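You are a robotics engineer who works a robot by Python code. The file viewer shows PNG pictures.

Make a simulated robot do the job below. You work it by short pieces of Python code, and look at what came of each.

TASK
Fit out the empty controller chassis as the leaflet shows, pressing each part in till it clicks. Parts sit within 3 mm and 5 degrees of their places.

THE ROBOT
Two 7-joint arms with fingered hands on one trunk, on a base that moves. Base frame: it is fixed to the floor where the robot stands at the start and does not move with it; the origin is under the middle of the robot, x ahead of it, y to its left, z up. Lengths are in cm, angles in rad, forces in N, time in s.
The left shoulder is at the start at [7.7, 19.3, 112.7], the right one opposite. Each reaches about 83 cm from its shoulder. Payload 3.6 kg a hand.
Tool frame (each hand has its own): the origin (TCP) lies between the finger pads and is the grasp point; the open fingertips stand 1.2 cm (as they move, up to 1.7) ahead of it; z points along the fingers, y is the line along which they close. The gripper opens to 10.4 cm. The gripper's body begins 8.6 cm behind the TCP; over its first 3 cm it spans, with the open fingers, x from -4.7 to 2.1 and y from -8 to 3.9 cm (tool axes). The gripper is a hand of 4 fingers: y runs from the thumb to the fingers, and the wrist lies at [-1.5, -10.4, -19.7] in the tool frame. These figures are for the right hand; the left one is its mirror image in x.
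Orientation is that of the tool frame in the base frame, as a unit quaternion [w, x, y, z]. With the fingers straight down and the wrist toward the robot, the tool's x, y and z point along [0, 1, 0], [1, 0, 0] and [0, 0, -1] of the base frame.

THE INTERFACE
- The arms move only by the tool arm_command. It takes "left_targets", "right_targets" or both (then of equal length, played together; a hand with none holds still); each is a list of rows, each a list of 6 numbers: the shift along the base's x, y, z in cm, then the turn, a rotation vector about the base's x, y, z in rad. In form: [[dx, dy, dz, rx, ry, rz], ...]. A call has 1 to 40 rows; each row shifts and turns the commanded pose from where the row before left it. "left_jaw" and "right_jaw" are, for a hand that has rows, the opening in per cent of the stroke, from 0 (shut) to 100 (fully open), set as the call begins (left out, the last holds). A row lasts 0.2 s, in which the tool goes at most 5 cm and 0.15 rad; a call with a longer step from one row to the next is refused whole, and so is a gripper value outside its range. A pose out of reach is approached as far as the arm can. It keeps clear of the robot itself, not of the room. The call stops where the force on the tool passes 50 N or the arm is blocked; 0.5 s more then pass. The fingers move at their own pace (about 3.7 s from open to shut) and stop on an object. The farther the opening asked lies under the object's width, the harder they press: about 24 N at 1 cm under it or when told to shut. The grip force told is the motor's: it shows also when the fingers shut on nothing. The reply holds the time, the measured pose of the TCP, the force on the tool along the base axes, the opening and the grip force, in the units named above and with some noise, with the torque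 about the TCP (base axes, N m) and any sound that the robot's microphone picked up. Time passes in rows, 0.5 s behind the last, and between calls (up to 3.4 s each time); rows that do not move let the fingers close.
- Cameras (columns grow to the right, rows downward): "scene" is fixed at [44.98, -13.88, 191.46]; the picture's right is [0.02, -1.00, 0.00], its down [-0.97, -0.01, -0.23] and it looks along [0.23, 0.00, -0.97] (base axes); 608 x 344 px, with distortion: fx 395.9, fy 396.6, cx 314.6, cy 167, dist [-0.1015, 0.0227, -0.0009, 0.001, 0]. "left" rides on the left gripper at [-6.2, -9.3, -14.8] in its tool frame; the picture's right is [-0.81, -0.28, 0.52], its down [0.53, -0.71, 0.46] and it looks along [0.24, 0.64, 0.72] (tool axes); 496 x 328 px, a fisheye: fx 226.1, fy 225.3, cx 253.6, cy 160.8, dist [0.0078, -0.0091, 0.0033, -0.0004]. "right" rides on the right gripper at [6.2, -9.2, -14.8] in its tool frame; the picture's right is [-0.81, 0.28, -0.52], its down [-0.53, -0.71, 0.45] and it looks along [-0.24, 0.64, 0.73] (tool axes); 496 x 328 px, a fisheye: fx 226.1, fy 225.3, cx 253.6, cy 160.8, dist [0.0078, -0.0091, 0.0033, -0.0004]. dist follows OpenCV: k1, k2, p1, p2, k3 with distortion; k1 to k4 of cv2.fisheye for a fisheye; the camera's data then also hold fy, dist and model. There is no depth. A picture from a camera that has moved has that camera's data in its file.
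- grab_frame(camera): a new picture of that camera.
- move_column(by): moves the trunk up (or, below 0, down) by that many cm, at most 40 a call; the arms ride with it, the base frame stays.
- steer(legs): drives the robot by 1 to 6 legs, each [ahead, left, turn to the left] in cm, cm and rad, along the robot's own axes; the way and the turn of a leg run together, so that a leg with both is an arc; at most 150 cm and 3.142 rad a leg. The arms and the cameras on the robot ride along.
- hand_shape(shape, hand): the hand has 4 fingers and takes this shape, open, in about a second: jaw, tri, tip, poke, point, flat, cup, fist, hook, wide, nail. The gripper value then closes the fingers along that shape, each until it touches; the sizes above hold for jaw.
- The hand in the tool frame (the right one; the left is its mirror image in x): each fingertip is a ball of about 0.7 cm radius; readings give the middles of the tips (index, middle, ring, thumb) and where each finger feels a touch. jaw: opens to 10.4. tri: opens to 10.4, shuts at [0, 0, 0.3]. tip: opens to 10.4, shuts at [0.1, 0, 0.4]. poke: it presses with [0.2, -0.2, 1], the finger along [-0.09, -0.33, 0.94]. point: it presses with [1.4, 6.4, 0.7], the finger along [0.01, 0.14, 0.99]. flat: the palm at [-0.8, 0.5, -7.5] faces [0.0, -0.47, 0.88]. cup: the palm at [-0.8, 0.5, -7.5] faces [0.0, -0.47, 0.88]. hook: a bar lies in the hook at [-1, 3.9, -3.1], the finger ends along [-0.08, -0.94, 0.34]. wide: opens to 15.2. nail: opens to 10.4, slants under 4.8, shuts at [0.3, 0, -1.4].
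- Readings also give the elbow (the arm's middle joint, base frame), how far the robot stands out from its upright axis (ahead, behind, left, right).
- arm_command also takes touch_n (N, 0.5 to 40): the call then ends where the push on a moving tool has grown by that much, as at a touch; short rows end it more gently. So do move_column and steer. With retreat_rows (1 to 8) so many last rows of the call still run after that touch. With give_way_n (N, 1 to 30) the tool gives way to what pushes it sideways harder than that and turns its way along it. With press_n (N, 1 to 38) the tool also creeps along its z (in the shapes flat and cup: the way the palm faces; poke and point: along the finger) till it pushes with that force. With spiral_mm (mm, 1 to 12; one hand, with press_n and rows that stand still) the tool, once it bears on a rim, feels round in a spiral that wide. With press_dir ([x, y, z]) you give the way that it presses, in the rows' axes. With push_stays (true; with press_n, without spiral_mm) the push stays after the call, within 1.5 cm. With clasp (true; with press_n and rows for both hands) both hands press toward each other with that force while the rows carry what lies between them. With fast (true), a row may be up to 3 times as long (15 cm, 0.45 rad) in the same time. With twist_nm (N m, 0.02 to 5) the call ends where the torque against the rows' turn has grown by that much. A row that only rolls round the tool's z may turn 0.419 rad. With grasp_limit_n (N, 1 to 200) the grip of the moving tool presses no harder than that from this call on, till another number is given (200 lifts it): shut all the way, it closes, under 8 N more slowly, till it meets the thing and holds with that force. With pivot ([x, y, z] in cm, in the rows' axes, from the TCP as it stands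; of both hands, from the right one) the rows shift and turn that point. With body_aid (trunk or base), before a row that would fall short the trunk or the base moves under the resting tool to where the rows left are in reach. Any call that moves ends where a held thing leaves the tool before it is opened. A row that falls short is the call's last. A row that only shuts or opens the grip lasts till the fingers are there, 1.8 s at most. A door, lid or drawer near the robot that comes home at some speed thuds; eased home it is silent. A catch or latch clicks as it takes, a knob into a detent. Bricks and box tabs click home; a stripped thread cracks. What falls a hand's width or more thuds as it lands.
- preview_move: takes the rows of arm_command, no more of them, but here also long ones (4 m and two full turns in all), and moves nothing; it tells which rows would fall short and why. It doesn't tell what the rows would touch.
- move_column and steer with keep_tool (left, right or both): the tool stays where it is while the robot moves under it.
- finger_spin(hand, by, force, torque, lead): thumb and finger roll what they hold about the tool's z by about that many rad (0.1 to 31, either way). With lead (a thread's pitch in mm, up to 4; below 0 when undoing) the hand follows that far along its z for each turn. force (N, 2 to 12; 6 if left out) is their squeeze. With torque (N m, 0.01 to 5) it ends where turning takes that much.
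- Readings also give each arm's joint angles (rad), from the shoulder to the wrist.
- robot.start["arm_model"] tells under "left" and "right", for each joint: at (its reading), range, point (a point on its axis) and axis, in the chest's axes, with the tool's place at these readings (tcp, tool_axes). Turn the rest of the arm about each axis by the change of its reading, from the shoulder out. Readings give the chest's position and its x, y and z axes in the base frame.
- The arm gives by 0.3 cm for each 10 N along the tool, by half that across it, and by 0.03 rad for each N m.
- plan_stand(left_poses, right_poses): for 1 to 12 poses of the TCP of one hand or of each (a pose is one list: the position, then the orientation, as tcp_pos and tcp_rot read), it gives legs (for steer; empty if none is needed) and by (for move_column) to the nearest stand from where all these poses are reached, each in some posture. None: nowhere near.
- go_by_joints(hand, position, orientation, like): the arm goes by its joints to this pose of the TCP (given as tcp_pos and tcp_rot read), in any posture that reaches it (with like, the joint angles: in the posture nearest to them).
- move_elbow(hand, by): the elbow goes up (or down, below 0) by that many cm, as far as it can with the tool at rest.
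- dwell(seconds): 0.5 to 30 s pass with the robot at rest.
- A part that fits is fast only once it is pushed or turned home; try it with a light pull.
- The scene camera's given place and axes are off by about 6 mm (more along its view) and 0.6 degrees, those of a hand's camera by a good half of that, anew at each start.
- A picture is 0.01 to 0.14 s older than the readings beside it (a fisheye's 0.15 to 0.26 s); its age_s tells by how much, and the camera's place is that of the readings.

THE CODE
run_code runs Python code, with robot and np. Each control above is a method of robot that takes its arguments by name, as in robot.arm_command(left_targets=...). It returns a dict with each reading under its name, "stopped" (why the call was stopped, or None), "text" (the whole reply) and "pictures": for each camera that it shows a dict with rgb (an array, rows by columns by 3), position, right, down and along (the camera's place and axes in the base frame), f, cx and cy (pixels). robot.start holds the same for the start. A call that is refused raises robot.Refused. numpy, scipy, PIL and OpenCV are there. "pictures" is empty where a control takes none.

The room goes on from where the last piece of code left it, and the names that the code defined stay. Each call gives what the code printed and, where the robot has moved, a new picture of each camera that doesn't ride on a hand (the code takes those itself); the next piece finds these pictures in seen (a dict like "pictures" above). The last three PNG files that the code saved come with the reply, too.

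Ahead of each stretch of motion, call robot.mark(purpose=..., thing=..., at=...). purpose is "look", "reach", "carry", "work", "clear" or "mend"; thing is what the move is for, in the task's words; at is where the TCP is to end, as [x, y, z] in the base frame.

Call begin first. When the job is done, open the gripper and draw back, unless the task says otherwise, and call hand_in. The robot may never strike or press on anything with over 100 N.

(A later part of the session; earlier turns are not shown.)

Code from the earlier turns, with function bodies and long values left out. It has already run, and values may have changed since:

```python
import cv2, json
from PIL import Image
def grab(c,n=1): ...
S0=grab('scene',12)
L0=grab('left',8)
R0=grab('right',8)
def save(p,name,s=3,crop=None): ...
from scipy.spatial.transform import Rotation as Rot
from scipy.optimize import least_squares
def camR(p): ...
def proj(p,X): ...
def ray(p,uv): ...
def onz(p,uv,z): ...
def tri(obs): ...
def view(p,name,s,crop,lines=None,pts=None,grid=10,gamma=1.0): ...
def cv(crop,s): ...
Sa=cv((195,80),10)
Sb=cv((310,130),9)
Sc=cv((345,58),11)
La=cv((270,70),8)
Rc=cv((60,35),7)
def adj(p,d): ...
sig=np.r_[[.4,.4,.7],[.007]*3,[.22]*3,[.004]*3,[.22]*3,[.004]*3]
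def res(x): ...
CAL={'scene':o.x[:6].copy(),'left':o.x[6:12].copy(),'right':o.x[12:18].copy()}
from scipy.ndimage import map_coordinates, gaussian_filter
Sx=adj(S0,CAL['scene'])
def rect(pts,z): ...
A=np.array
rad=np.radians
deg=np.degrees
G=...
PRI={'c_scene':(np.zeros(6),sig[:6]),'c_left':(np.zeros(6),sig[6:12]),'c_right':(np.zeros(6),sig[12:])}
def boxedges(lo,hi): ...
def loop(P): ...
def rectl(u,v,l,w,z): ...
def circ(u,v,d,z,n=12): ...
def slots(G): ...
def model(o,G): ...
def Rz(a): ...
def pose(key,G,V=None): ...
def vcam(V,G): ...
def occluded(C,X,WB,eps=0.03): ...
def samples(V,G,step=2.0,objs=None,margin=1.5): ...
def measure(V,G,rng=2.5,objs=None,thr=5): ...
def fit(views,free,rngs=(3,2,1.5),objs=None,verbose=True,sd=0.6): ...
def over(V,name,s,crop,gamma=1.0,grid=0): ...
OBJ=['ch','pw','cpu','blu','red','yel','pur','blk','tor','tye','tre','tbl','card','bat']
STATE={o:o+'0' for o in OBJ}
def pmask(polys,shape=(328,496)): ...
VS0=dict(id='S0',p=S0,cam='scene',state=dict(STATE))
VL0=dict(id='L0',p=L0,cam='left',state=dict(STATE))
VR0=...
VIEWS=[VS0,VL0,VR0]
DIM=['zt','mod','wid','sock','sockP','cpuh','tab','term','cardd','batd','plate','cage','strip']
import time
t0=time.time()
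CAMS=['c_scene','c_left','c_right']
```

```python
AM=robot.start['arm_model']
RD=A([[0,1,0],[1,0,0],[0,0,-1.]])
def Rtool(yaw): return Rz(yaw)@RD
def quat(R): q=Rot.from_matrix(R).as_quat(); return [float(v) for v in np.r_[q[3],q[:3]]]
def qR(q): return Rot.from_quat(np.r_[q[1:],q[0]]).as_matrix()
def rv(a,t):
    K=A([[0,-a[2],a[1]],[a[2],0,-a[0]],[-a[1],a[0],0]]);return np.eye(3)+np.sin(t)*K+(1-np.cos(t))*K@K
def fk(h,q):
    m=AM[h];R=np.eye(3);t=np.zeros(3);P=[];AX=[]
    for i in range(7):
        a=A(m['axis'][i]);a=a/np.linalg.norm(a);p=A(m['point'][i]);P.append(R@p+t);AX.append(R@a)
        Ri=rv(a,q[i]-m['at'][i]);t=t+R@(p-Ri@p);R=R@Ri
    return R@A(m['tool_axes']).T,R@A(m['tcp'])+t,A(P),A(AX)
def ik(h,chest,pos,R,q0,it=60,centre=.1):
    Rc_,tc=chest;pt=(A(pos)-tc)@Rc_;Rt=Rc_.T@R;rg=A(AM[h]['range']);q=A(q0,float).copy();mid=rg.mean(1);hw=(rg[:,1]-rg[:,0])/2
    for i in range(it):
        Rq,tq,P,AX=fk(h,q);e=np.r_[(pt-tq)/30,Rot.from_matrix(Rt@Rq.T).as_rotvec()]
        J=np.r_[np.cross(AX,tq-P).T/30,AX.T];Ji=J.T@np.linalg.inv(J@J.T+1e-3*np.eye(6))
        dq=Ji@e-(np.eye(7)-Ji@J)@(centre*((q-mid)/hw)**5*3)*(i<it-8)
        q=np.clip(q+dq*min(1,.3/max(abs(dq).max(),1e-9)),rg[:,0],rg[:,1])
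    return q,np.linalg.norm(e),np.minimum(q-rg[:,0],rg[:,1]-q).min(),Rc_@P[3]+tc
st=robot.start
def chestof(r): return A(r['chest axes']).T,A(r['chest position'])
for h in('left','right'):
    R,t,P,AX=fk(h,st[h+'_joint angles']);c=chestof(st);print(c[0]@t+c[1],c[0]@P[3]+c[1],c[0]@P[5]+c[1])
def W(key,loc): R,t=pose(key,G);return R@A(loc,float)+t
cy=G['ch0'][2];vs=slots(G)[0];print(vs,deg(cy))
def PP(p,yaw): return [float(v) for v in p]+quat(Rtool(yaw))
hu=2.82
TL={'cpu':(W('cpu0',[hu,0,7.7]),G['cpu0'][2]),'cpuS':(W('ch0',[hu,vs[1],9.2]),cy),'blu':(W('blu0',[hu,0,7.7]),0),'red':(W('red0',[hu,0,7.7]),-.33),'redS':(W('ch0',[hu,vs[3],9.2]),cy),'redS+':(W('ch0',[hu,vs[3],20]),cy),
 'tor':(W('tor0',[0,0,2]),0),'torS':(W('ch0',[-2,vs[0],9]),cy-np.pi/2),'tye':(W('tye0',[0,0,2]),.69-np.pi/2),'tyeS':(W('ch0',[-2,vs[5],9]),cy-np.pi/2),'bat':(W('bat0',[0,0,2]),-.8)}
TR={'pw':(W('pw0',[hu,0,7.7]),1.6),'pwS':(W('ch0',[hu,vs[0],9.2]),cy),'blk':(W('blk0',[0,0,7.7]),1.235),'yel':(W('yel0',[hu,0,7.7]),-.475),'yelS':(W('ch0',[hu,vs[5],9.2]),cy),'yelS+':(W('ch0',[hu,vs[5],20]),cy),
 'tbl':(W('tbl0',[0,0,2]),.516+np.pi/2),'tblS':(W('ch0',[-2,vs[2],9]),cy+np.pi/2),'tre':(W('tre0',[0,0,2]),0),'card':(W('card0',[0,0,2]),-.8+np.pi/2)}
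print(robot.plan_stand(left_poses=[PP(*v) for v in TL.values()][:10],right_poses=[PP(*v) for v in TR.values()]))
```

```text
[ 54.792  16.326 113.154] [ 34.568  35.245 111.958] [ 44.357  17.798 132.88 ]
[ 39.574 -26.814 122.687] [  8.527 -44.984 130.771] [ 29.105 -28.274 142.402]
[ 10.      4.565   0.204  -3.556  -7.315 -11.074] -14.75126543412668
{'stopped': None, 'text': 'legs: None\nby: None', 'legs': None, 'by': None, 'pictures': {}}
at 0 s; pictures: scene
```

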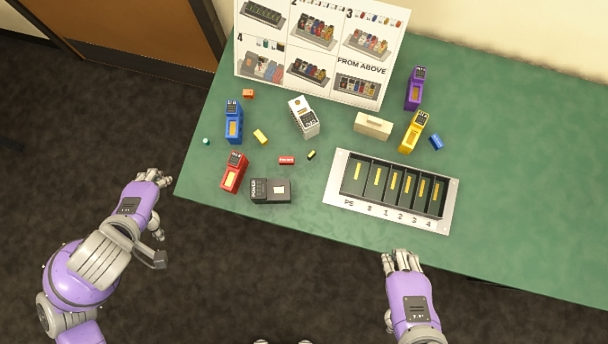

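```python
C0=chestof(st)
def chest_at(u,v,hd,dz=0,dx=0,pitch=None):
    o=Rz(cy)@A([u,v,0]);Rp=C0[0] if pitch is None else rv([0,1,0],pitch)
    return Rz(hd)@Rp,o+Rz(hd)@(C0[1]+[dx,0,dz])
Q0={h:A(st[h+'_joint angles']) for h in('left','right')}
def track(h,chest,wps,q):
    Rq,tq,_,_=fk(h,q);R=chest[0]@Rq;p=chest[0]@tq+chest[1];y=np.arctan2(R[1,1],R[0,1]);out=[]
    for p1,y1 in wps:
        n=int(max(np.linalg.norm(p1-p)/10,abs(y1-y)/.35,1))+1;em=0
        for s in np.linspace(0,1,n+1)[1:]:
            q,e,m,el=ik(h,chest,p+(p1-p)*s,Rtool(y+(y1-y)*s),q,it=22);em=max(em,e)
        p,y=p1,y1;out.append((q,em,m,el))
    return out
jobs={'pw':[(W('pw0',[hu,0,7.7]),1.6),(W('ch0',[hu,vs[0],9.2]),cy)],
'cpuA':[(W('cpu0',[hu,0,7.7]),-2.65),(W('ch0',[hu,vs[1],9.2]),cy)],
'cpuC':[(W('cpu0',[0,0,5.5]),-1.08),(W('ch0',[0,vs[1],7]),cy+1.57)],
'blu':[(W('blu0',[hu,0,7.7]),0),(W('ch0',[hu,vs[2],9.2]),cy)],
'red':[(W('red0',[hu,0,7.7]),-.33),(W('ch0',[hu,vs[3],9.2]),cy)],
'blk':[(W('blk0',[0,0,7.7]),1.235),(W('ch0',[0,vs[4],9.2]),cy)],
'blkC':[(W('blk0',[0,0,7.7]),1.235-1.57),(W('ch0',[0,vs[4],9.2]),cy+1.57)],
'yel':[(W('yel0',[hu,0,7.7]),-.475),(W('ch0',[hu,vs[5],9.2]),cy)],
'tor+':[(W('tor0',[0,0,2]),0),(W('ch0',[-2,vs[0],9]),cy+1.57)],
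'tor-':[(W('tor0',[0,0,2]),0),(W('ch0',[-2,vs[0],9]),cy-1.57)],
'tye-':[(W('tye0',[0,0,2]),-.88),(W('ch0',[-2,vs[5],9]),cy-1.57)],
'tye+':[(W('tye0',[0,0,2]),2.26),(W('ch0',[-2,vs[5],9]),cy+1.57)],
'tbl':[(W('tbl0',[0,0,2]),2.09),(W('ch0',[-2,vs[2],9]),cy+1.57)],
'bat':[(W('bat0',[0,0,2]),.6),(W('ch0',[-3.5,vs[1],9]),cy+1.57)]}
for (u,v,dz) in[(28,8,0),(32,8,0),(32,8,12),(32,2,12)]:
    ch=chest_at(u,v,cy,dz);print('stand',u,v,dz)
    for k,w in jobs.items():
        s=k
        for h in('left','right'):
            o=track(h,ch,w,Q0[h]);s+='\t'+h[0]+': '+' '.join('e%.2f m%.2f z%3d'%(a[1],a[2],a[3][2]) for a in o)
        print(s)
print(tri([(S0,(260,342)),(R0,(55,285))]),tri([(S0,(305,342)),(R0,(82,298))]))
```

```text
stand 28 8 0
pw	l: e0.30 m0.00 z134 e0.10 m0.37 z120	r: e0.43 m0.00 z112 e0.05 m0.12 z126
cpuA	l: e0.00 m0.28 z111 e0.00 m0.20 z119	r: e0.90 m0.00 z117 e0.77 m0.12 z124
cpuC	l: e0.00 m0.67 z108 e0.50 m0.00 z118	r: e0.78 m0.00 z117 e1.01 m0.00 z111
blu	l: e0.00 m0.30 z112 e0.00 m0.05 z118	r: e1.10 m0.00 z118 e0.68 m0.14 z121
red	l: e0.24 m0.00 z113 e0.18 m0.00 z118	r: e1.03 m0.00 z122 e0.59 m0.19 z118
blk	l: e0.50 m0.00 z115 e3.41 m0.00 z119	r: e1.05 m0.00 z110 e0.73 m0.16 z111
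blkC	l: e0.00 m0.35 z114 e1.53 m0.00 z108	r: e0.00 m0.17 z124 e1.34 m0.00 z112
yel	l: e0.30 m0.00 z114 e0.72 m0.00 z117	r: e0.00 m0.29 z124 e0.00 m0.32 z110
tor+	l: e0.00 m0.56 z109 e0.12 m0.00 z123	r: e1.16 m0.00 z114 e0.79 m0.00 z112
tor-	l: e0.00 m0.56 z109 e0.00 m0.62 z109	r: e1.16 m0.00 z114 e0.98 m0.00 z125
tye-	l: e0.00 m0.25 z107 e0.18 m0.00 z113	r: e1.13 m0.00 z115 e0.72 m0.29 z130
tye+	l: e0.33 m0.00 z128 e2.16 m0.00 z 95	r: e2.16 m0.00 z111 e1.59 m0.00 z112
tbl	l: e1.02 m0.00 z115 e1.13 m0.00 z119	r: e2.67 m0.00 z113 e2.28 m0.00 z112
bat	l: e0.00 m0.06 z112 e0.44 m0.00 z121	r: e1.16 m0.00 z114 e0.95 m0.00 z112
stand 32 8 0
pw	l: e0.43 m0.00 z134 e0.25 m0.34 z121	r: e0.29 m0.00 z115 e0.13 m0.00 z126
cpuA	l: e0.00 m0.35 z110 e0.00 m0.17 z120	r: e0.79 m0.00 z118 e0.67 m0.00 z123
cpuC	l: e0.00 m0.50 z108 e0.41 m0.00 z120	r: e0.73 m0.00 z118 e0.99 m0.00 z113
blu	l: e0.00 m0.14 z112 e0.00 m0.04 z120	r: e1.08 m0.00 z119 e0.67 m0.00 z118
red	l: e0.47 m0.00 z113 e0.21 m0.00 z119	r: e1.07 m0.00 z123 e0.65 m0.05 z113
blk	l: e0.62 m0.00 z115 e0.44 m0.00 z119	r: e0.94 m0.00 z111 e0.66 m0.03 z108
blkC	l: e0.00 m0.37 z116 e1.23 m0.00 z118	r: e0.00 m0.22 z125 e1.34 m0.00 z114
yel	l: e0.07 m0.00 z114 e0.69 m0.00 z118	r: e0.00 m0.36 z125 e0.00 m0.20 z106
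tor+	l: e0.00 m0.42 z109 e0.13 m0.00 z126	r: e1.11 m0.00 z114 e0.74 m0.00 z113
tor-	l: e0.00 m0.42 z109 e0.00 m0.56 z110	r: e1.11 m0.00 z114 e0.95 m0.00 z126
tye-	l: e0.00 m0.10 z107 e0.11 m0.00 z113	r: e1.14 m0.00 z116 e0.73 m0.14 z131
tye+	l: e0.41 m0.00 z131 e1.29 m0.00 z119	r: e1.93 m0.00 z110 e1.42 m0.00 z113
tbl	l: e1.01 m0.00 z114 e3.04 m0.00 z 88	r: e2.67 m0.00 z113 e2.38 m0.00 z113
bat	l: e0.12 m0.00 z112 e0.36 m0.00 z124	r: e1.19 m0.00 z114 e0.93 m0.00 z113
stand 32 8 12
pw	l: e0.17 m0.00 z144 e0.21 m0.32 z123	r: e0.32 m0.00 z126 e0.08 m0.00 z131
cpuA	l: e0.00 m0.46 z115 e0.00 m0.17 z120	r: e0.85 m0.00 z123 e0.74 m0.00 z131
cpuC	l: e0.00 m0.57 z113 e0.44 m0.00 z120	r: e0.83 m0.00 z122 e0.49 m0.00 z141
blu	l: e0.00 m0.19 z118 e0.00 m0.03 z120	r: e1.20 m0.00 z121 e0.75 m0.03 z129
red	l: e0.42 m0.00 z117 e0.20 m0.00 z119	r: e1.32 m0.00 z120 e0.79 m0.07 z125
blk	l: e0.83 m0.00 z116 e4.11 m0.00 z135	r: e1.17 m0.00 z122 e0.79 m0.05 z118
blkC	l: e0.00 m0.36 z118 e1.25 m0.00 z119	r: e0.00 m0.17 z131 e0.00 m0.06 z142
yel	l: e0.11 m0.00 z118 e0.74 m0.00 z116	r: e0.00 m0.32 z132 e0.00 m0.22 z118
tor+	l: e0.00 m0.54 z114 e0.18 m0.00 z129	r: e1.23 m0.00 z120 e0.59 m0.00 z142
tor-	l: e0.00 m0.54 z114 e0.00 m0.58 z113	r: e1.23 m0.00 z120 e1.07 m0.00 z128
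tye-	l: e0.00 m0.23 z114 e0.11 m0.00 z116	r: e1.30 m0.00 z120 e0.85 m0.16 z136
tye+	l: e0.57 m0.00 z136 e1.40 m0.00 z119	r: e2.15 m0.00 z122 e1.64 m0.00 z123
tbl	l: e1.07 m0.00 z120 e2.03 m0.00 z105	r: e2.75 m0.00 z124 e2.42 m0.00 z123
bat	l: e0.00 m0.07 z116 e0.38 m0.00 z125	r: e1.31 m0.00 z120 e0.76 m0.02 z143
stand 32 2 12
pw	l: e0.30 m0.00 z144 e0.30 m0.37 z123	r: e0.50 m0.00 z123 e0.30 m0.05 z130
cpuA	l: e0.00 m0.43 z116 e0.00 m0.29 z120	r: e1.08 m0.00 z123 e0.98 m0.00 z131
cpuC	l: e0.00 m0.53 z114 e0.14 m0.00 z125	r: e1.13 m0.00 z121 e0.81 m0.00 z140
blu	l: e0.00 m0.21 z119 e0.00 m0.21 z122	r: e1.52 m0.00 z121 e1.07 m0.00 z131
red	l: e0.42 m0.00 z122 e0.29 m0.10 z121	r: e1.64 m0.00 z120 e1.14 m0.01 z130
blk	l: e0.02 m0.00 z121 e0.08 m0.00 z120	r: e1.00 m0.00 z122 e0.57 m0.00 z124
blkC	l: e0.00 m0.54 z118 e0.84 m0.00 z120	r: e0.00 m0.02 z129 e0.00 m0.02 z142
yel	l: e0.00 m0.21 z117 e0.31 m0.00 z117	r: e0.00 m0.20 z131 e0.00 m0.10 z122
tor+	l: e0.00 m0.55 z115 e0.11 m0.00 z136	r: e1.53 m0.00 z120 e0.90 m0.00 z140
tor-	l: e0.00 m0.55 z115 e0.00 m0.44 z113	r: e1.53 m0.00 z120 e1.38 m0.00 z124
tye-	l: e0.00 m0.26 z116 e0.00 m0.17 z114	r: e1.59 m0.00 z120 e1.15 m0.14 z135
tye+	l: e0.56 m0.00 z136 e1.02 m0.00 z120	r: e2.26 m0.00 z122 e1.68 m0.00 z123
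tbl	l: e0.80 m0.00 z119 e2.57 m0.00 z103	r: e2.48 m0.00 z123 e2.42 m0.00 z123
bat	l: e0.00 m0.09 z118 e0.25 m0.00 z132	r: e1.62 m0.00 z120 e1.07 m0.00 z142
(array([6.01 , 9.673, 7.702]), [[-0.1, 5.2], [1.7, -3.3]]) (array([ 15.121, -10.718,  47.113]), [[-0.8, 4.0], [2.0, -2.6]])
at 0 s; pictures: none, as the robot has not moved
```

```python
def rvb(a,t):
    K=A([[0,-a[2],a[1]],[a[2],0,-a[0]],[-a[1],a[0],0]]);return np.eye(3)+np.sin(t)[:,None,None]*K+(1-np.cos(t))[:,None,None]*(K@K)
def ang(a,u,v):
    u=u-np.outer(u@a,a);v=v-np.outer(v@a,a);return np.arctan2(np.cross(u,v)@a,(u*v).sum(1))
def dec(R,a1,a2,a3):
    c=(R@a3)@a1;al=np.arctan2(a1@np.cross(a2,a3),a1@a3);out=[]
    for s in(1,-1):
        t2=al+s*np.arccos(np.clip(c,-1,1));R2=rvb(a2,t2)
        out.append(np.c_[ang(a1,R2@a3,R@a3),t2,-ang(a3,a1@R2,a1@R)])
    return out
PH=np.linspace(-np.pi,np.pi,90,endpoint=False);KC={}
for h in AM:
    m=AM[h];ax=A(m['axis']);ax/=np.linalg.norm(ax,axis=1)[:,None];P=A(m['point']);qs=np.linspace(.25,2.6,400)
    w=rvb(ax[3],qs-m['at'][3])@(P[5]-P[3])+P[3]-P[1];KC[h]=(ax,P,qs,np.linalg.norm(w,axis=1),A(m['at']),A(m['range']),A(m['tool_axes']).T,A(m['tcp']))
wrap=lambda a:(a+np.pi)%(2*np.pi)-np.pi
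def allik(h,chest,pos,R):
    ax,P,qs,ds,at,rg,R0_,t0=KC[h];pt=(A(pos)-chest[1])@chest[0];Rt=chest[0].T@R@R0_.T
    w=pt+Rt@(P[5]-t0)-P[1];d=np.linalg.norm(w)
    if d>ds[0] or d<ds[-1]: return None
    q4=np.interp(d,ds[::-1],qs[::-1]);R4=rv(ax[3],q4-at[3]);w0=R4@(P[5]-P[3])+P[3]-P[1];n=w/d;n0=w0/np.linalg.norm(w0)
    e0=P[3]-P[1];e0=e0-n0*(e0@n0);e0/=np.linalg.norm(e0);dn=-chest[0][2];e1=dn-n*(dn@n);e1/=np.linalg.norm(e1)
    Rs=rvb(n,PH*(1 if h=='left' else -1))@(np.c_[n,e1,np.cross(n,e1)]@np.c_[n0,e0,np.cross(n0,e0)].T)
    Rw=R4.T@Rs.transpose(0,2,1)@Rt
    S=sorted([wrap(s+at[:3]) for s in dec(Rs,*ax[:3])],key=lambda s:-np.cos(s[0,1]));Wr=sorted([wrap(s+at[4:]) for s in dec(Rw,*ax[4:])],key=lambda s:s[0,1])
    Q=A([np.c_[s,np.full(len(PH),q4),w_] for s in S for w_ in Wr])  # branches: low shoulder q6-, q6+, high shoulder q6-, q6+
    return Q,np.minimum(Q-rg[:,0],rg[:,1]-Q).min(-1),(Rs@(P[3]-P[1])+P[1])@chest[0].T+chest[1]
def marg(h,chest,pos,yaw):
    r=allik(h,chest,pos,Rtool(yaw) if np.isscalar(yaw) else yaw)
    return np.full(4,-.99) if r is None else r[1][:,(PH>-.1)&(PH<2.6)].max(1)
for h in AM:
    Q,M,E=allik(h,C0,st[h+'_tcp_pos'],RD);i=np.unravel_index(abs(Q-Q0[h]).sum(-1).argmin(),M.shape);print(h,i,PH[i[1]],Q[i],KC[h][3][[0,-1]])
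for (u,v,dz) in[(28,4,0),(32,4,12)]:
    ch=chest_at(u,v,cy,dz);print('stand',u,v,dz)
    for k,w in jobs.items():
        print(k,'\t',' | '.join(h[0]+': '+' '.join(str(marg(h,ch,*a).round(2)) for a in w) for h in AM))
```

```text
left (np.int64(0), np.int64(58)) 0.9075712110370517 [ 1.991  0.601 -0.703  1.805  1.003 -2.005  0.798] [60.257 21.789]
right (np.int64(3), np.int64(69)) 1.675516081914556 [ 0.605  2.111  0.696  1.993 -1.147  1.428 -2.422] [60.258 21.788]
stand 28 4 0
pw 	 l: [ 0.24  0.27 -0.14 -0.14] [ 0.48  0.48 -0.48 -0.48] | r: [ 0.44  0.3  -0.23 -0.23] [0.14 0.14 0.14 0.14]
cpuA 	 l: [ 0.43  0.53 -0.19 -0.19] [ 0.32  0.32 -2.06 -2.06] | r: [-0.08 -0.08 -2.17 -2.17] [0.11 0.11 0.11 0.11]
cpuC 	 l: [0.64 0.22 0.2  0.2 ] [-0.13 -0.13 -1.86 -1.86] | r: [ 0.32  0.32 -2.16 -2.16] [0.49 0.49 0.49 0.49]
blu 	 l: [0.3 0.3 0.3 0.3] [ 0.18  0.18 -1.98 -1.98] | r: [ 0.15  0.15 -2.   -2.  ] [0.12 0.12 0.12 0.12]
red 	 l: [-0.99 -0.99 -0.99 -0.99] [ 0.06  0.06 -1.91 -1.91] | r: [ 0.15  0.15 -2.01 -2.01] [0.14 0.14 0.14 0.14]
blk 	 l: [-0.99 -0.99 -0.99 -0.99] [-0.08 -0.08 -1.83 -1.83] | r: [0.79 0.76 0.16 0.16] [0.09 0.09 0.09 0.09]
blkC 	 l: [ 0.48  0.48 -0.5  -0.5 ] [-0.99 -0.99 -0.99 -0.99] | r: [0.57 0.57 0.17 0.17] [0.62 0.62 0.59 0.68]
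yel 	 l: [ 0.07  0.07 -2.03 -2.03] [-0.24 -0.24 -1.74 -1.74] | r: [0.7  0.7  0.34 0.34] [0.24 0.24 0.24 0.24]
tor+ 	 l: [0.59 0.59 0.36 0.36] [ 0.01  0.07 -1.95 -1.95] | r: [ 0.12  0.12 -2.07 -2.07] [0.39 0.39 0.39 0.39]
tor- 	 l: [0.59 0.59 0.36 0.36] [ 0.6   0.25 -0.19 -0.19] | r: [ 0.12  0.12 -2.07 -2.07] [ 0.04  0.23 -0.16 -0.16]
tye- 	 l: [0.26 0.26 0.26 0.26] [ 0.09  0.06 -1.96 -1.96] | r: [ 0.12  0.12 -2.05 -2.05] [0.1  0.1  0.27 0.27]
tye+ 	 l: [ 0.19  0.29 -0.07 -0.07] [-0.99 -0.99 -0.99 -0.99] | r: [ 0.26  0.26 -2.21 -2.21] [0.53 0.53 0.57 0.69]
tbl 	 l: [-0.99 -0.99 -0.99 -0.99] [-0.34 -0.34 -1.73 -1.73] | r: [ 0.05  0.06 -0.17 -0.17] [0.47 0.47 0.47 0.47]
bat 	 l: [0.07 0.07 0.07 0.07] [-0.1  -0.1  -1.83 -1.83] | r: [ 0.12  0.12 -2.05 -2.05] [0.36 0.36 0.36 0.36]
stand 32 4 12
pw 	 l: [ 0.2   0.2  -0.17 -0.17] [ 0.42  0.42 -0.5  -0.5 ] | r: [ 0.36  0.27 -0.24 -0.24] [0.03 0.03 0.03 0.03]
cpuA 	 l: [ 0.65  0.69 -0.1  -0.1 ] [ 0.29  0.29 -2.27 -2.27] | r: [ 0.12  0.15 -2.22 -2.22] [-0.01 -0.01 -0.01 -0.01]
cpuC 	 l: [0.54 0.51 0.18 0.18] [-0.11 -0.1  -1.99 -1.99] | r: [ 0.32  0.32 -2.29 -2.29] [0.38 0.38 0.38 0.38]
blu 	 l: [0.19 0.19 0.19 0.19] [ 0.17  0.17 -2.18 -2.18] | r: [ 0.16  0.16 -2.15 -2.15] [-0. -0. -0. -0.]
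red 	 l: [-0.99 -0.99 -0.99 -0.99] [ 0.05  0.05 -2.09 -2.09] | r: [ 0.1   0.1  -2.14 -2.14] [0.02 0.02 0.02 0.02]
blk 	 l: [-0.13 -0.13 -2.02 -2.02] [-0.09 -0.09 -2.01 -2.01] | r: [0.91 0.79 0.21 0.21] [-0.02 -0.02 -0.02 -0.02]
blkC 	 l: [ 0.49  0.48 -0.48 -0.48] [-0.99 -0.99 -0.99 -0.99] | r: [0.44 0.44 0.16 0.16] [0.54 0.54 0.54 0.54]
yel 	 l: [ 0.13  0.13 -2.12 -2.12] [-0.23 -0.23 -1.89 -1.89] | r: [0.56 0.53 0.33 0.33] [0.13 0.13 0.13 0.13]
tor+ 	 l: [0.54 0.37 0.28 0.28] [ 0.03  0.07 -2.11 -2.11] | r: [ 0.14  0.14 -2.17 -2.17] [0.25 0.25 0.25 0.25]
tor- 	 l: [0.54 0.37 0.28 0.28] [ 0.48  0.24 -0.18 -0.18] | r: [ 0.14  0.14 -2.17 -2.17] [ 0.08  0.36 -0.16 -0.16]
tye- 	 l: [0.24 0.24 0.24 0.24] [ 0.11  0.02 -2.1  -2.1 ] | r: [ 0.11  0.11 -2.11 -2.11] [0.14 0.14 0.14 0.14]
tye+ 	 l: [ 0.32  0.41 -0.06 -0.06] [-0.99 -0.99 -0.99 -0.99] | r: [ 0.3   0.3  -2.28 -2.28] [0.56 0.56 0.56 0.56]
tbl 	 l: [-0.99 -0.99 -0.99 -0.99] [-0.28 -0.28 -1.84 -1.84] | r: [0.4  0.4  0.02 0.02] [0.34 0.34 0.34 0.34]
bat 	 l: [0.08 0.08 0.08 0.08] [-0.09 -0.09 -1.99 -1.99] | r: [ 0.12  0.12 -2.09 -2.09] [0.23 0.23 0.23 0.23]
at 0 s; pictures: none, as the robot has not moved
```

```python
hp=np.pi/2
J2={'pw':[('right',jobs['pw'])],'cpu':[('left',jobs['cpuA']),('right',jobs['cpuC'])],'blu':[('left',jobs['blu']),('right',jobs['blu'])],'red':[('left',jobs['red']),('right',jobs['red'])],
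'blk':[('right',jobs['blk']),('right',jobs['blkC'])],'yel':[('right',jobs['yel'])],'tor':[('left',jobs['tor-'])],
'tye':[('left',jobs['tye-']),('right',[jobs['tye-'][0],jobs['tye+'][1]]),('right',jobs['tye+'])],'tbl':[('right',jobs['tbl'])],
'tre':[('right',[(W('tre0',[0,0,2]),0),(W('ch0',[-2,vs[3],9]),cy+hp)]),('left',[(W('tre0',[0,0,2]),0),(W('ch0',[-2,vs[3],9]),cy-hp)])],
'card':[('right',[(W('card0',[0,0,2]),2.33),(W('ch0',[-1,vs[1],9]),cy+hp)]),('left',[(W('card0',[0,0,2]),-.81),(W('ch0',[-1,vs[1],9]),cy-hp)])],
'bat':[('left',[(W('bat0',[0,0,2]),-1.),(W('ch0',[-3.5,vs[1],9]),cy-hp)])]}
def score(ch):
    out={}
    for k,opts in J2.items():
        out[k]=[round(float(min(marg(h,ch,*a)[0 if h=='left' else 1] for a in w)),2) for h,w in opts]
    return out
RES=[]
for dz in(0,10):
  for hd in(0,-.13,-.26,-.4):
    for u in(14,18,22,26):
        for v in(-4,0,4,8,12):
            s=score(chest_at(u,v,hd,dz));RES.append((min(max(x) for x in s.values()),u,v,hd,dz,s))
RES.sort(key=lambda r:-r[0])
for r in RES[:10]: print(r)
for r in [r for r in RES if r[4]==0][:5]: print(r)
```

```text
(0.11, 26, 0, -0.13, 0, {'pw': [0.16], 'cpu': [0.31, 0.34], 'blu': [0.17, 0.1], 'red': [0.02, 0.11], 'blk': [0.04, 0.58], 'yel': [0.18], 'tor': [0.72], 'tye': [0.04, 0.14, 0.28], 'tbl': [0.21], 'tre': [0.43, 0.21], 'card': [0.42, 0.39], 'bat': [0.56]})
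(0.08, 26, -4, -0.13, 10, {'pw': [0.23], 'cpu': [0.4, 0.23], 'blu': [0.3, 0.0], 'red': [0.08, 0.07], 'blk': [0.01, 0.54], 'yel': [0.14], 'tor': [0.66], 'tye': [0.18, -0.03, -0.99], 'tbl': [0.34], 'tre': [0.42, 0.27], 'card': [0.41, 0.46], 'bat': [0.69]})
(0.07, 26, 4, -0.13, 0, {'pw': [0.12], 'cpu': [0.18, 0.42], 'blu': [0.03, 0.11], 'red': [-0.1, 0.14], 'blk': [0.09, 0.54], 'yel': [0.25], 'tor': [0.6], 'tye': [-0.12, 0.25, 0.44], 'tbl': [0.07], 'tre': [0.31, 0.17], 'card': [0.45, 0.42], 'bat': [0.45]})
(0.06, 26, -4, -0.13, 0, {'pw': [0.22], 'cpu': [0.29, 0.23], 'blu': [0.3, 0.01], 'red': [0.06, 0.06], 'blk': [0.01, 0.54], 'yel': [0.13], 'tor': [0.66], 'tye': [0.19, -0.0, -0.99], 'tbl': [0.28], 'tre': [0.41, 0.17], 'card': [0.41, 0.37], 'bat': [0.67]})
(0.03, 26, 4, 0, 0, {'pw': [0.03], 'cpu': [-0.99, 0.41], 'blu': [-0.13, 0.04], 'red': [-0.27, 0.08], 'blk': [0.05, 0.44], 'yel': [0.21], 'tor': [0.43], 'tye': [-0.35, 0.37, 0.4], 'tbl': [0.2], 'tre': [0.21, -0.01], 'card': [0.38, 0.25], 'bat': [0.28]})
(0.03, 26, 4, 0, 10, {'pw': [0.03], 'cpu': [-0.99, 0.43], 'blu': [-0.12, 0.04], 'red': [-0.27, 0.08], 'blk': [0.05, 0.46], 'yel': [0.21], 'tor': [0.43], 'tye': [-0.36, 0.36, 0.59], 'tbl': [0.28], 'tre': [0.3, -0.01], 'card': [0.38, 0.25], 'bat': [0.28]})
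(0.02, 26, -4, 0, 0, {'pw': [0.12], 'cpu': [0.13, 0.35], 'blu': [0.15, 0.02], 'red': [0.02, 0.02], 'blk': [-0.06, 0.47], 'yel': [0.07], 'tor': [0.67], 'tye': [0.01, 0.17, 0.36], 'tbl': [0.3], 'tre': [0.34, 0.26], 'card': [0.32, 0.48], 'bat': [0.52]})
(0.02, 26, 0, 0, 0, {'pw': [0.07], 'cpu': [-0.99, 0.37], 'blu': [0.01, 0.02], 'red': [-0.12, 0.04], 'blk': [-0.02, 0.47], 'yel': [0.13], 'tor': [0.55], 'tye': [-0.15, 0.27, 0.47], 'tbl': [0.27], 'tre': [0.32, 0.13], 'card': [0.34, 0.37], 'bat': [0.4]})
(0.02, 26, 8, 0, 0, {'pw': [0.02], 'cpu': [-0.99, 0.39], 'blu': [-0.28, 0.08], 'red': [-0.47, 0.14], 'blk': [0.13, 0.42], 'yel': [0.3], 'tor': [0.31], 'tye': [-0.99, 0.34, 0.34], 'tbl': [0.08], 'tre': [0.11, -0.17], 'card': [0.44, 0.12], 'bat': [0.15]})
(0.02, 26, -4, 0, 10, {'pw': [0.13], 'cpu': [-0.99, 0.37], 'blu': [0.15, 0.02], 'red': [0.02, 0.02], 'blk': [-0.06, 0.47], 'yel': [0.07], 'tor': [0.67], 'tye': [0.01, 0.16, 0.29], 'tbl': [0.31], 'tre': [0.35, 0.26], 'card': [0.33, 0.49], 'bat': [0.52]})
(0.11, 26, 0, -0.13, 0, {'pw': [0.16], 'cpu': [0.31, 0.34], 'blu': [0.17, 0.1], 'red': [0.02, 0.11], 'blk': [0.04, 0.58], 'yel': [0.18], 'tor': [0.72], 'tye': [0.04, 0.14, 0.28], 'tbl': [0.21], 'tre': [0.43, 0.21], 'card': [0.42, 0.39], 'bat': [0.56]})
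(0.07, 26, 4, -0.13, 0, {'pw': [0.12], 'cpu': [0.18, 0.42], 'blu': [0.03, 0.11], 'red': [-0.1, 0.14], 'blk': [0.09, 0.54], 'yel': [0.25], 'tor': [0.6], 'tye': [-0.12, 0.25, 0.44], 'tbl': [0.07], 'tre': [0.31, 0.17], 'card': [0.45, 0.42], 'bat': [0.45]})
(0.06, 26, -4, -0.13, 0, {'pw': [0.22], 'cpu': [0.29, 0.23], 'blu': [0.3, 0.01], 'red': [0.06, 0.06], 'blk': [0.01, 0.54], 'yel': [0.13], 'tor': [0.66], 'tye': [0.19, -0.0, -0.99], 'tbl': [0.28], 'tre': [0.41, 0.17], 'card': [0.41, 0.37], 'bat': [0.67]})
(0.03, 26, 4, 0, 0, {'pw': [0.03], 'cpu': [-0.99, 0.41], 'blu': [-0.13, 0.04], 'red': [-0.27, 0.08], 'blk': [0.05, 0.44], 'yel': [0.21], 'tor': [0.43], 'tye': [-0.35, 0.37, 0.4], 'tbl': [0.2], 'tre': [0.21, -0.01], 'card': [0.38, 0.25], 'bat': [0.28]})
(0.02, 26, -4, 0, 0, {'pw': [0.12], 'cpu': [0.13, 0.35], 'blu': [0.15, 0.02], 'red': [0.02, 0.02], 'blk': [-0.06, 0.47], 'yel': [0.07], 'tor': [0.67], 'tye': [0.01, 0.17, 0.36], 'tbl': [0.3], 'tre': [0.34, 0.26], 'card': [0.32, 0.48], 'bat': [0.52]})
at 0 s; pictures: none, as the robot has not moved
```

```python
def prev_equiv(h,stand,wps):
    u,v,hd=stand;o=Rz(cy)@A([u,v,0]);p=A(st[h+'_tcp_pos']);y=0;rows=[]
    for P,Y in wps:
        P=Rz(-hd)@(P-o);Y=Y-hd;rows.append([*map(float,P-p),0,0,float(Y-y)]);p,y=P,Y
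    r=robot.preview_move(**{h+'_targets':rows});return r
up=A([0,0,10.])
def seq(w): return [(w[0][0]+up,w[0][1]),w[0],(w[0][0]+up,w[0][1]),(w[1][0]+up,w[1][1]),w[1]]
for stand in[(26,0,-.15),(22,2,-.15)]:
  for h,k in[('left','cpuA'),('left','blu'),('left','red'),('left','tye-'),('right','pw'),('right','yel'),('right','blkC'),('right','red')]:
    r=prev_equiv(h,stand,seq(jobs[k]));print(stand,h,k,r['text'].replace('\n',' ; '))
print(r.keys())
```

```text
(26, 0, -0.15) left cpuA every row is in reach ; left fingertips at the last pose, as now bent (base frame): [[51.0, -18.5, 97.7], [51.3, -16.8, 97.6], [51.6, -15.1, 98.0], [39.5, -16.6, 97.8]]
(26, 0, -0.15) left blu every row is in reach ; left fingertips at the last pose, as now bent (base frame): [[50.6, -22.8, 97.7], [50.8, -21.1, 97.6], [51.1, -19.4, 98.0], [39.0, -20.9, 97.8]]
(26, 0, -0.15) left red left hand would fall short: row 4, 5 (row 4: the arm would meet the other arm; short by 1.4 cm and 0.0 rad; another posture of the arm reaches the last pose; with body_aid the robot looks for a place from which the rows are in reach) ; left fingertips at the last pose, as now bent (base frame): [[50.2, -26.5, 97.7], [50.4, -24.9, 97.6], [50.7, -23.2, 98.0], [38.6, -24.7, 97.8]]
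(26, 0, -0.15) left tye- left hand would fall short: row 4 (row 4: the arm would meet the robot's body; short by 1.7 cm and 0.035 rad; another posture of the arm reaches the last pose; with body_aid the robot looks for a place from which the rows are in reach) ; left fingertips at the last pose, as now bent (base frame): [[37.6, -38.0, 97.5], [39.3, -38.3, 97.4], [41.0, -38.5, 97.8], [39.5, -26.4, 97.6]]
(26, 0, -0.15) right pw right hand would fall short: row 1, 2, 3, 4 (row 1: joint 2, 7 at its end (1 is at the shoulder); short by 7.3 cm and 0.314 rad; another posture of the arm reaches the last pose; with body_aid the robot looks for a place from which the rows are in reach) ; right fingertips at the last pose, as now bent (base frame): [[51.8, -12.0, 97.6], [51.8, -13.7, 97.5], [51.6, -15.4, 97.9], [40.1, -11.3, 97.7]]
(26, 0, -0.15) right yel every row is in reach ; right fingertips at the last pose, as now bent (base frame): [[49.6, -32.9, 97.6], [49.5, -34.6, 97.5], [49.3, -36.3, 97.9], [37.9, -32.3, 97.7]]
(26, 0, -0.15) right blkC right hand would fall short: row 4, 5 (row 4: joint 7 at its end (1 is at the shoulder); short by 10.3 cm and 0.785 rad; another posture of the arm reaches the last pose; with body_aid the robot looks for a place from which the rows are in reach) ; right fingertips at the last pose, as now bent (base frame): [[41.4, -23.0, 97.6], [43.1, -23.1, 97.5], [44.8, -23.3, 97.9], [40.7, -34.7, 97.7]]
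(26, 0, -0.15) right red right hand would fall short: row 1, 2, 3, 4 (row 1: the arm would meet the robot's body; short by 29.8 cm and 0.105 rad; another posture of the arm reaches the last pose; with body_aid the robot looks for a place from which the rows are in reach) ; right fingertips at the last pose, as now bent (base frame): [[50.4, -25.5, 97.6], [50.3, -27.2, 97.5], [50.1, -28.9, 97.9], [38.7, -24.8, 97.7]]
(22, 2, -0.15) left cpuA left hand would fall short: row 1, 2, 3, 4 (row 1: joint 6 at its end (1 is at the shoulder); short by 1.7 cm and 0.227 rad; another posture of the arm reaches the last pose; with body_aid the robot looks for a place from which the rows are in reach) ; left fingertips at the last pose, as now bent (base frame): [[54.8, -20.9, 97.7], [55.1, -19.2, 97.6], [55.4, -17.5, 98.0], [43.2, -19.0, 97.8]]
(22, 2, -0.15) left blu every row is in reach ; left fingertips at the last pose, as now bent (base frame): [[54.3, -25.2, 97.7], [54.6, -23.5, 97.6], [54.9, -21.8, 98.0], [42.8, -23.4, 97.8]]
(22, 2, -0.15) left red left hand would fall short: row 4, 5 (row 4: the arm would meet the robot's body; short by 3.9 cm and 0.0 rad; no clear posture reaches the last pose from here; it does with the base -7.1 cm ahead and -7.1 to the left; it does with the tool turned by [-0.035, -0.262, 0.0] rad about the base axes; with body_aid the robot looks for a place from which the rows are in reach) ; left fingertips at the last pose, as now bent (base frame): [[53.9, -28.9, 97.7], [54.2, -27.3, 97.6], [54.5, -25.6, 98.0], [42.4, -27.1, 97.8]]
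(22, 2, -0.15) left tye- left hand would fall short: row 4, 5 (row 4: the arm would meet the robot's body; short by 5.1 cm and 0.087 rad; no clear posture reaches the last pose from here; it does with the base 0.0 cm ahead and -10.0 to the left; it does with the tool turned by [-0.209, -0.157, 0.0] rad about the base axes; with body_aid the robot looks for a place from which the rows are in reach) ; left fingertips at the last pose, as now bent (base frame): [[41.4, -40.4, 97.5], [43.1, -40.7, 97.4], [44.8, -40.9, 97.8], [43.2, -28.8, 97.6]]
(22, 2, -0.15) right pw right hand would fall short: row 1, 2, 3, 4 (row 1: joint 2, 7 at its end (1 is at the shoulder); short by 7.9 cm and 0.367 rad; another posture of the arm reaches the last pose; with body_aid the robot looks for a place from which the rows are in reach) ; right fingertips at the last pose, as now bent (base frame): [[55.6, -14.4, 97.6], [55.5, -16.1, 97.5], [55.3, -17.8, 97.9], [43.9, -13.7, 97.7]]
(22, 2, -0.15) right yel every row is in reach ; right fingertips at the last pose, as now bent (base frame): [[53.3, -35.4, 97.6], [53.3, -37.1, 97.5], [53.1, -38.8, 97.9], [41.6, -34.7, 97.7]]
(22, 2, -0.15) right blkC right hand would fall short: row 4, 5 (row 4: joint 7 at its end (1 is at the shoulder); short by 11.6 cm and 0.89 rad; another posture of the arm reaches the last pose; with body_aid the robot looks for a place from which the rows are in reach) ; right fingertips at the last pose, as now bent (base frame): [[45.1, -25.5, 97.6], [46.8, -25.5, 97.5], [48.5, -25.7, 97.9], [44.5, -37.2, 97.7]]
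(22, 2, -0.15) right red right hand would fall short: row 1, 2, 3, 4 (row 1: joint 2 at its end (1 is at the shoulder); short by 22.4 cm and 0.087 rad; another posture of the arm reaches the last pose; with body_aid the robot looks for a place from which the rows are in reach) ; right fingertips at the last pose, as now bent (base frame): [[54.1, -27.9, 97.6], [54.1, -29.6, 97.5], [53.9, -31.3, 97.9], [42.4, -27.2, 97.7]]
dict_keys(['stopped', 'text', 'right hand would fall short', 'right fingertips at the last pose, as now bent (base frame)', 'pictures'])
at 0 s; pictures: scene
```

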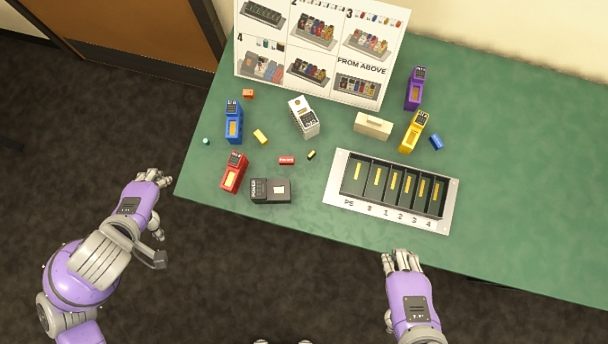

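```python
for stand in[(26,-2,-.15),(27,-2,-.2),(28,-2,-.15),(26,-3,-.18)]:
  print(stand,score(chest_at(*stand)))
  for h,k in[('left','cpuA'),('left','red'),('left','tye-'),('left','tor-')]:
    r=prev_equiv(h,stand,seq(jobs[k]));print('  ',h,k,r['text'].split('\n')[0][:130])
for z in(0,50,88,110): print(z,onz(R0,[(375,268),(360,325),(400,320)],z))
view(R0,'a.png',5,(280,220,496,328));view(R0,'b.png',4,(0,60,200,328),gamma=.6);view(L0,'c.png',4,(240,160,496,328),gamma=.6)
```

```text
(26, -2, -0.15) {'pw': [0.21], 'cpu': [0.31, 0.26], 'blu': [0.26, 0.07], 'red': [0.02, 0.1], 'blk': [0.03, 0.58], 'yel': [0.17], 'tor': [0.67], 'tye': [0.14, 0.05, 0.11], 'tbl': [0.23], 'tre': [0.45, 0.17], 'card': [0.43, 0.36], 'bat': [0.6]}
   left cpuA every row is in reach
   left red every row is in reach
   left tye- every row is in reach
   left tor- every row is in reach
(27, -2, -0.2) {'pw': [0.21], 'cpu': [0.37, 0.21], 'blu': [0.31, -0.0], 'red': [-0.04, 0.04], 'blk': [0.02, 0.57], 'yel': [0.16], 'tor': [0.58], 'tye': [0.22, -0.02, 0.03], 'tbl': [0.25], 'tre': [0.44, 0.1], 'card': [0.42, 0.28], 'bat': [0.54]}
   left cpuA every row is in reach
   left red left hand would fall short: row 2 (row 2: joint 4 at its end (1 is at the shoulder); short by 4.9 cm and 0.0 rad; another posture 
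   left tye- every row is in reach
   left tor- every row is in reach
(28, -2, -0.15) {'pw': [0.14], 'cpu': [0.36, 0.27], 'blu': [0.25, 0.04], 'red': [-0.04, 0.04], 'blk': [-0.04, 0.5], 'yel': [0.1], 'tor': [0.59], 'tye': [0.16, 0.05, 0.21], 'tbl': [0.32], 'tre': [0.37, 0.1], 'card': [0.35, 0.28], 'bat': [0.53]}
   left cpuA every row is in reach
   left red left hand would fall short: row 2 (row 2: joint 4 at its end (1 is at the shoulder); short by 5.0 cm and 0.0 rad; another posture 
   left tye- every row is in reach
   left tor- every row is in reach
(26, -3, -0.18) {'pw': [0.25], 'cpu': [0.32, 0.2], 'blu': [0.32, -0.03], 'red': [0.02, 0.04], 'blk': [0.04, 0.58], 'yel': [0.17], 'tor': [0.63], 'tye': [0.22, -0.04, -0.99], 'tbl': [0.22], 'tre': [0.45, 0.14], 'card': [0.45, 0.33], 'bat': [0.61]}
   left cpuA every row is in reach
   left red every row is in reach
   left tye- every row is in reach
   left tor- every row is in reach
0 [[ 117.559 -248.579    0.   ]
 [  49.301 -229.874    0.   ]
 [  62.017 -328.008    0.   ]]
50 [[  85.871 -165.57    50.   ]
 [  42.458 -153.673   50.   ]
 [  50.546 -216.088   50.   ]]
88 [[  61.789 -102.483   88.   ]
 [  37.257  -95.761   88.   ]
 [  41.827 -131.029   88.   ]]
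110 [[ 47.846 -65.959 110.   ]
 [ 34.246 -62.232 110.   ]
 [ 36.78  -81.785 110.   ]]
at 0 s; pictures: scene, a.png, b.png, c.png
```

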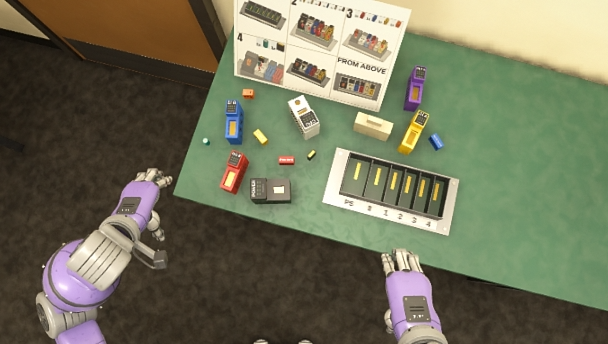

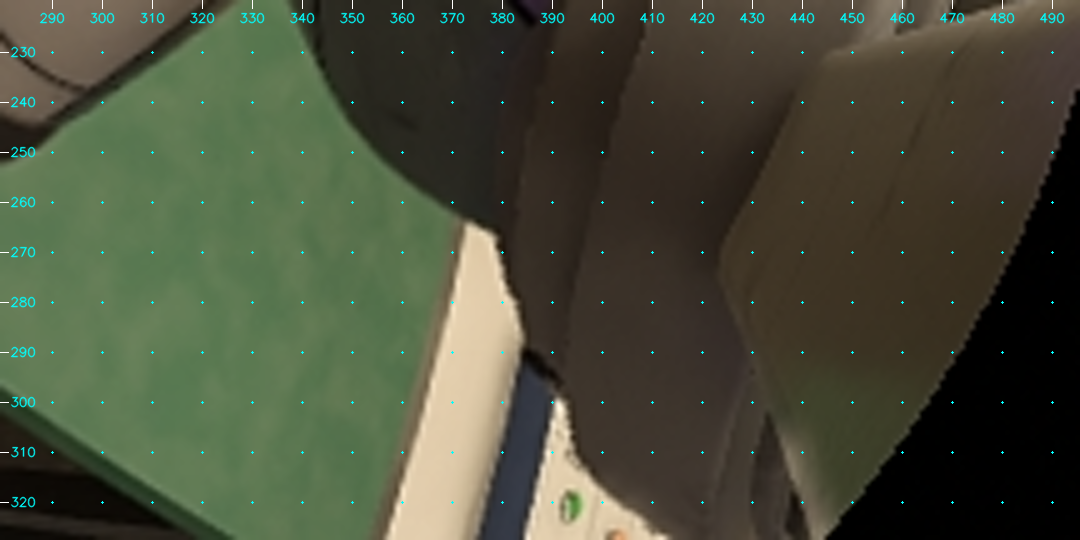

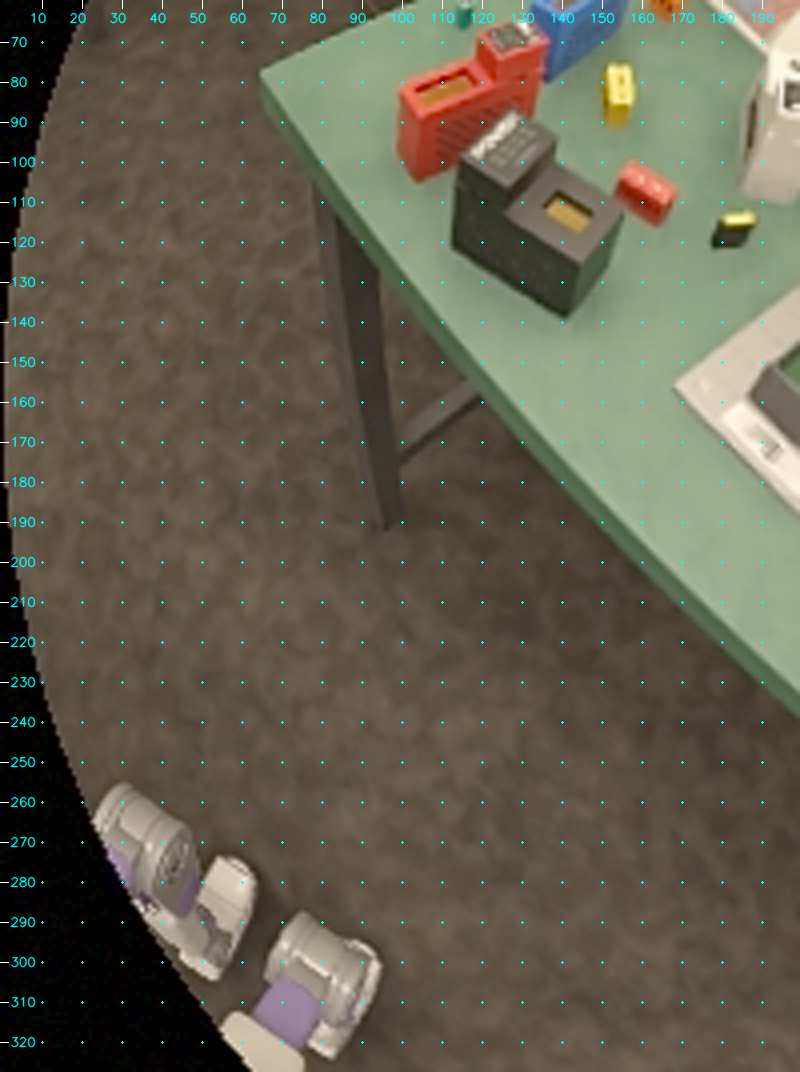

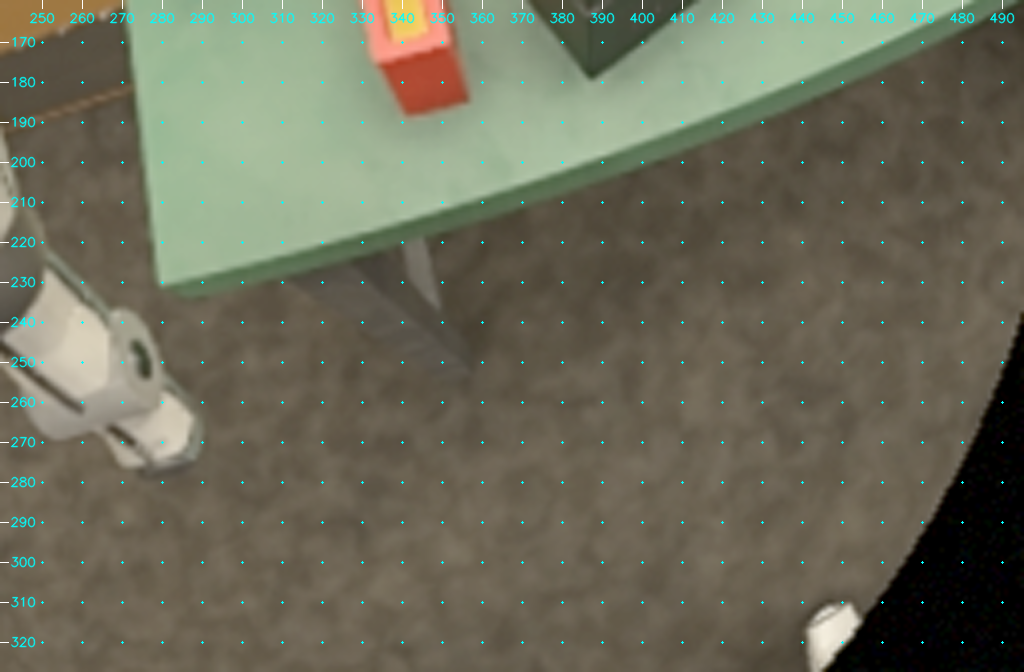

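```python
LAST=st
def brief(r,h=None):
    global LAST
    if 'left_tcp_pos' in r: LAST=r
    skip=('joint','elbow','chest','stands','trunk travel','robot x','_shape','_rot')
    o='left' if h=='right' else 'right' if h=='left' else 'zzz'
    print(' ; '.join(l for l in r['text'].split('\n') if not l.startswith(o+'_') and (h is None or not any(s in l.split(':')[0] for s in skip))), '| stopped:',r['stopped'])
    return r
robot.mark(purpose='reach',thing='power module',at=[59.5,-40.6,122.6])
r=brief(robot.steer(legs=[[24.85,-6.46,-0.15]]))
S1=grab('scene',6);L1=grab('left',6);R1=grab('right',6)
save(L1,'a.png',3);save(R1,'b.png',3)
```

```text
time_s: 2.2 ; left_tcp_pos: [80.72, 0.13, 112.93] ; left_tcp_rot: [0.001, 0.757, 0.654, 0.0] ; left_force: [0.6, 0.1, 0.4] ; left_torque: [-0.03, 0.02, 0.01] ; left_opening: 10.37 ; left_gripper_force: 0.0 ; left_shape: jaw ; left_fingertips: [[-0.66, 5.83, 0.3], [1.08, 5.88, 0.42], [2.8, 6.02, -0.05], [0.05, -5.88, 0.19]] ; left_joint angles: [1.997, 0.599, -0.702, 1.803, 1.005, -2.011, 0.799] ; left_elbow: [63.88, 21.89, 111.96] ; right_tcp_pos: [59.38, -40.31, 122.64] ; right_tcp_rot: [0.0, 0.756, 0.655, 0.0] ; right_force: [0.8, 0.4, 0.5] ; right_torque: [0.0, 0.03, 0.02] ; right_opening: 10.4 ; right_gripper_force: 0.1 ; right_shape: jaw ; right_fingertips: [[0.62, 5.79, 0.37], [-1.06, 5.91, 0.4], [-2.78, 5.87, 0.0], [-0.02, -5.89, 0.26]] ; right_joint angles: [0.62, 2.119, 0.677, 1.99, -1.14, 1.421, -2.431] ; right_elbow: [26.05, -53.67, 130.69] ; trunk travel left (down, up): [-36.0, 17.6] ; robot x, y, heading: [24.09, -8.12, -0.144] ; stands out: [62.5, 27.0, 43.1, 52.8] ; chest position: [29.97, -9.07, 113.82] ; chest axes: [[0.8477, -0.1237, -0.5158], [0.1445, 0.9895, 0.0002], [0.5104, -0.0746, 0.8567]] | stopped: None
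at 2 s; pictures: scene, a.png, b.png
```

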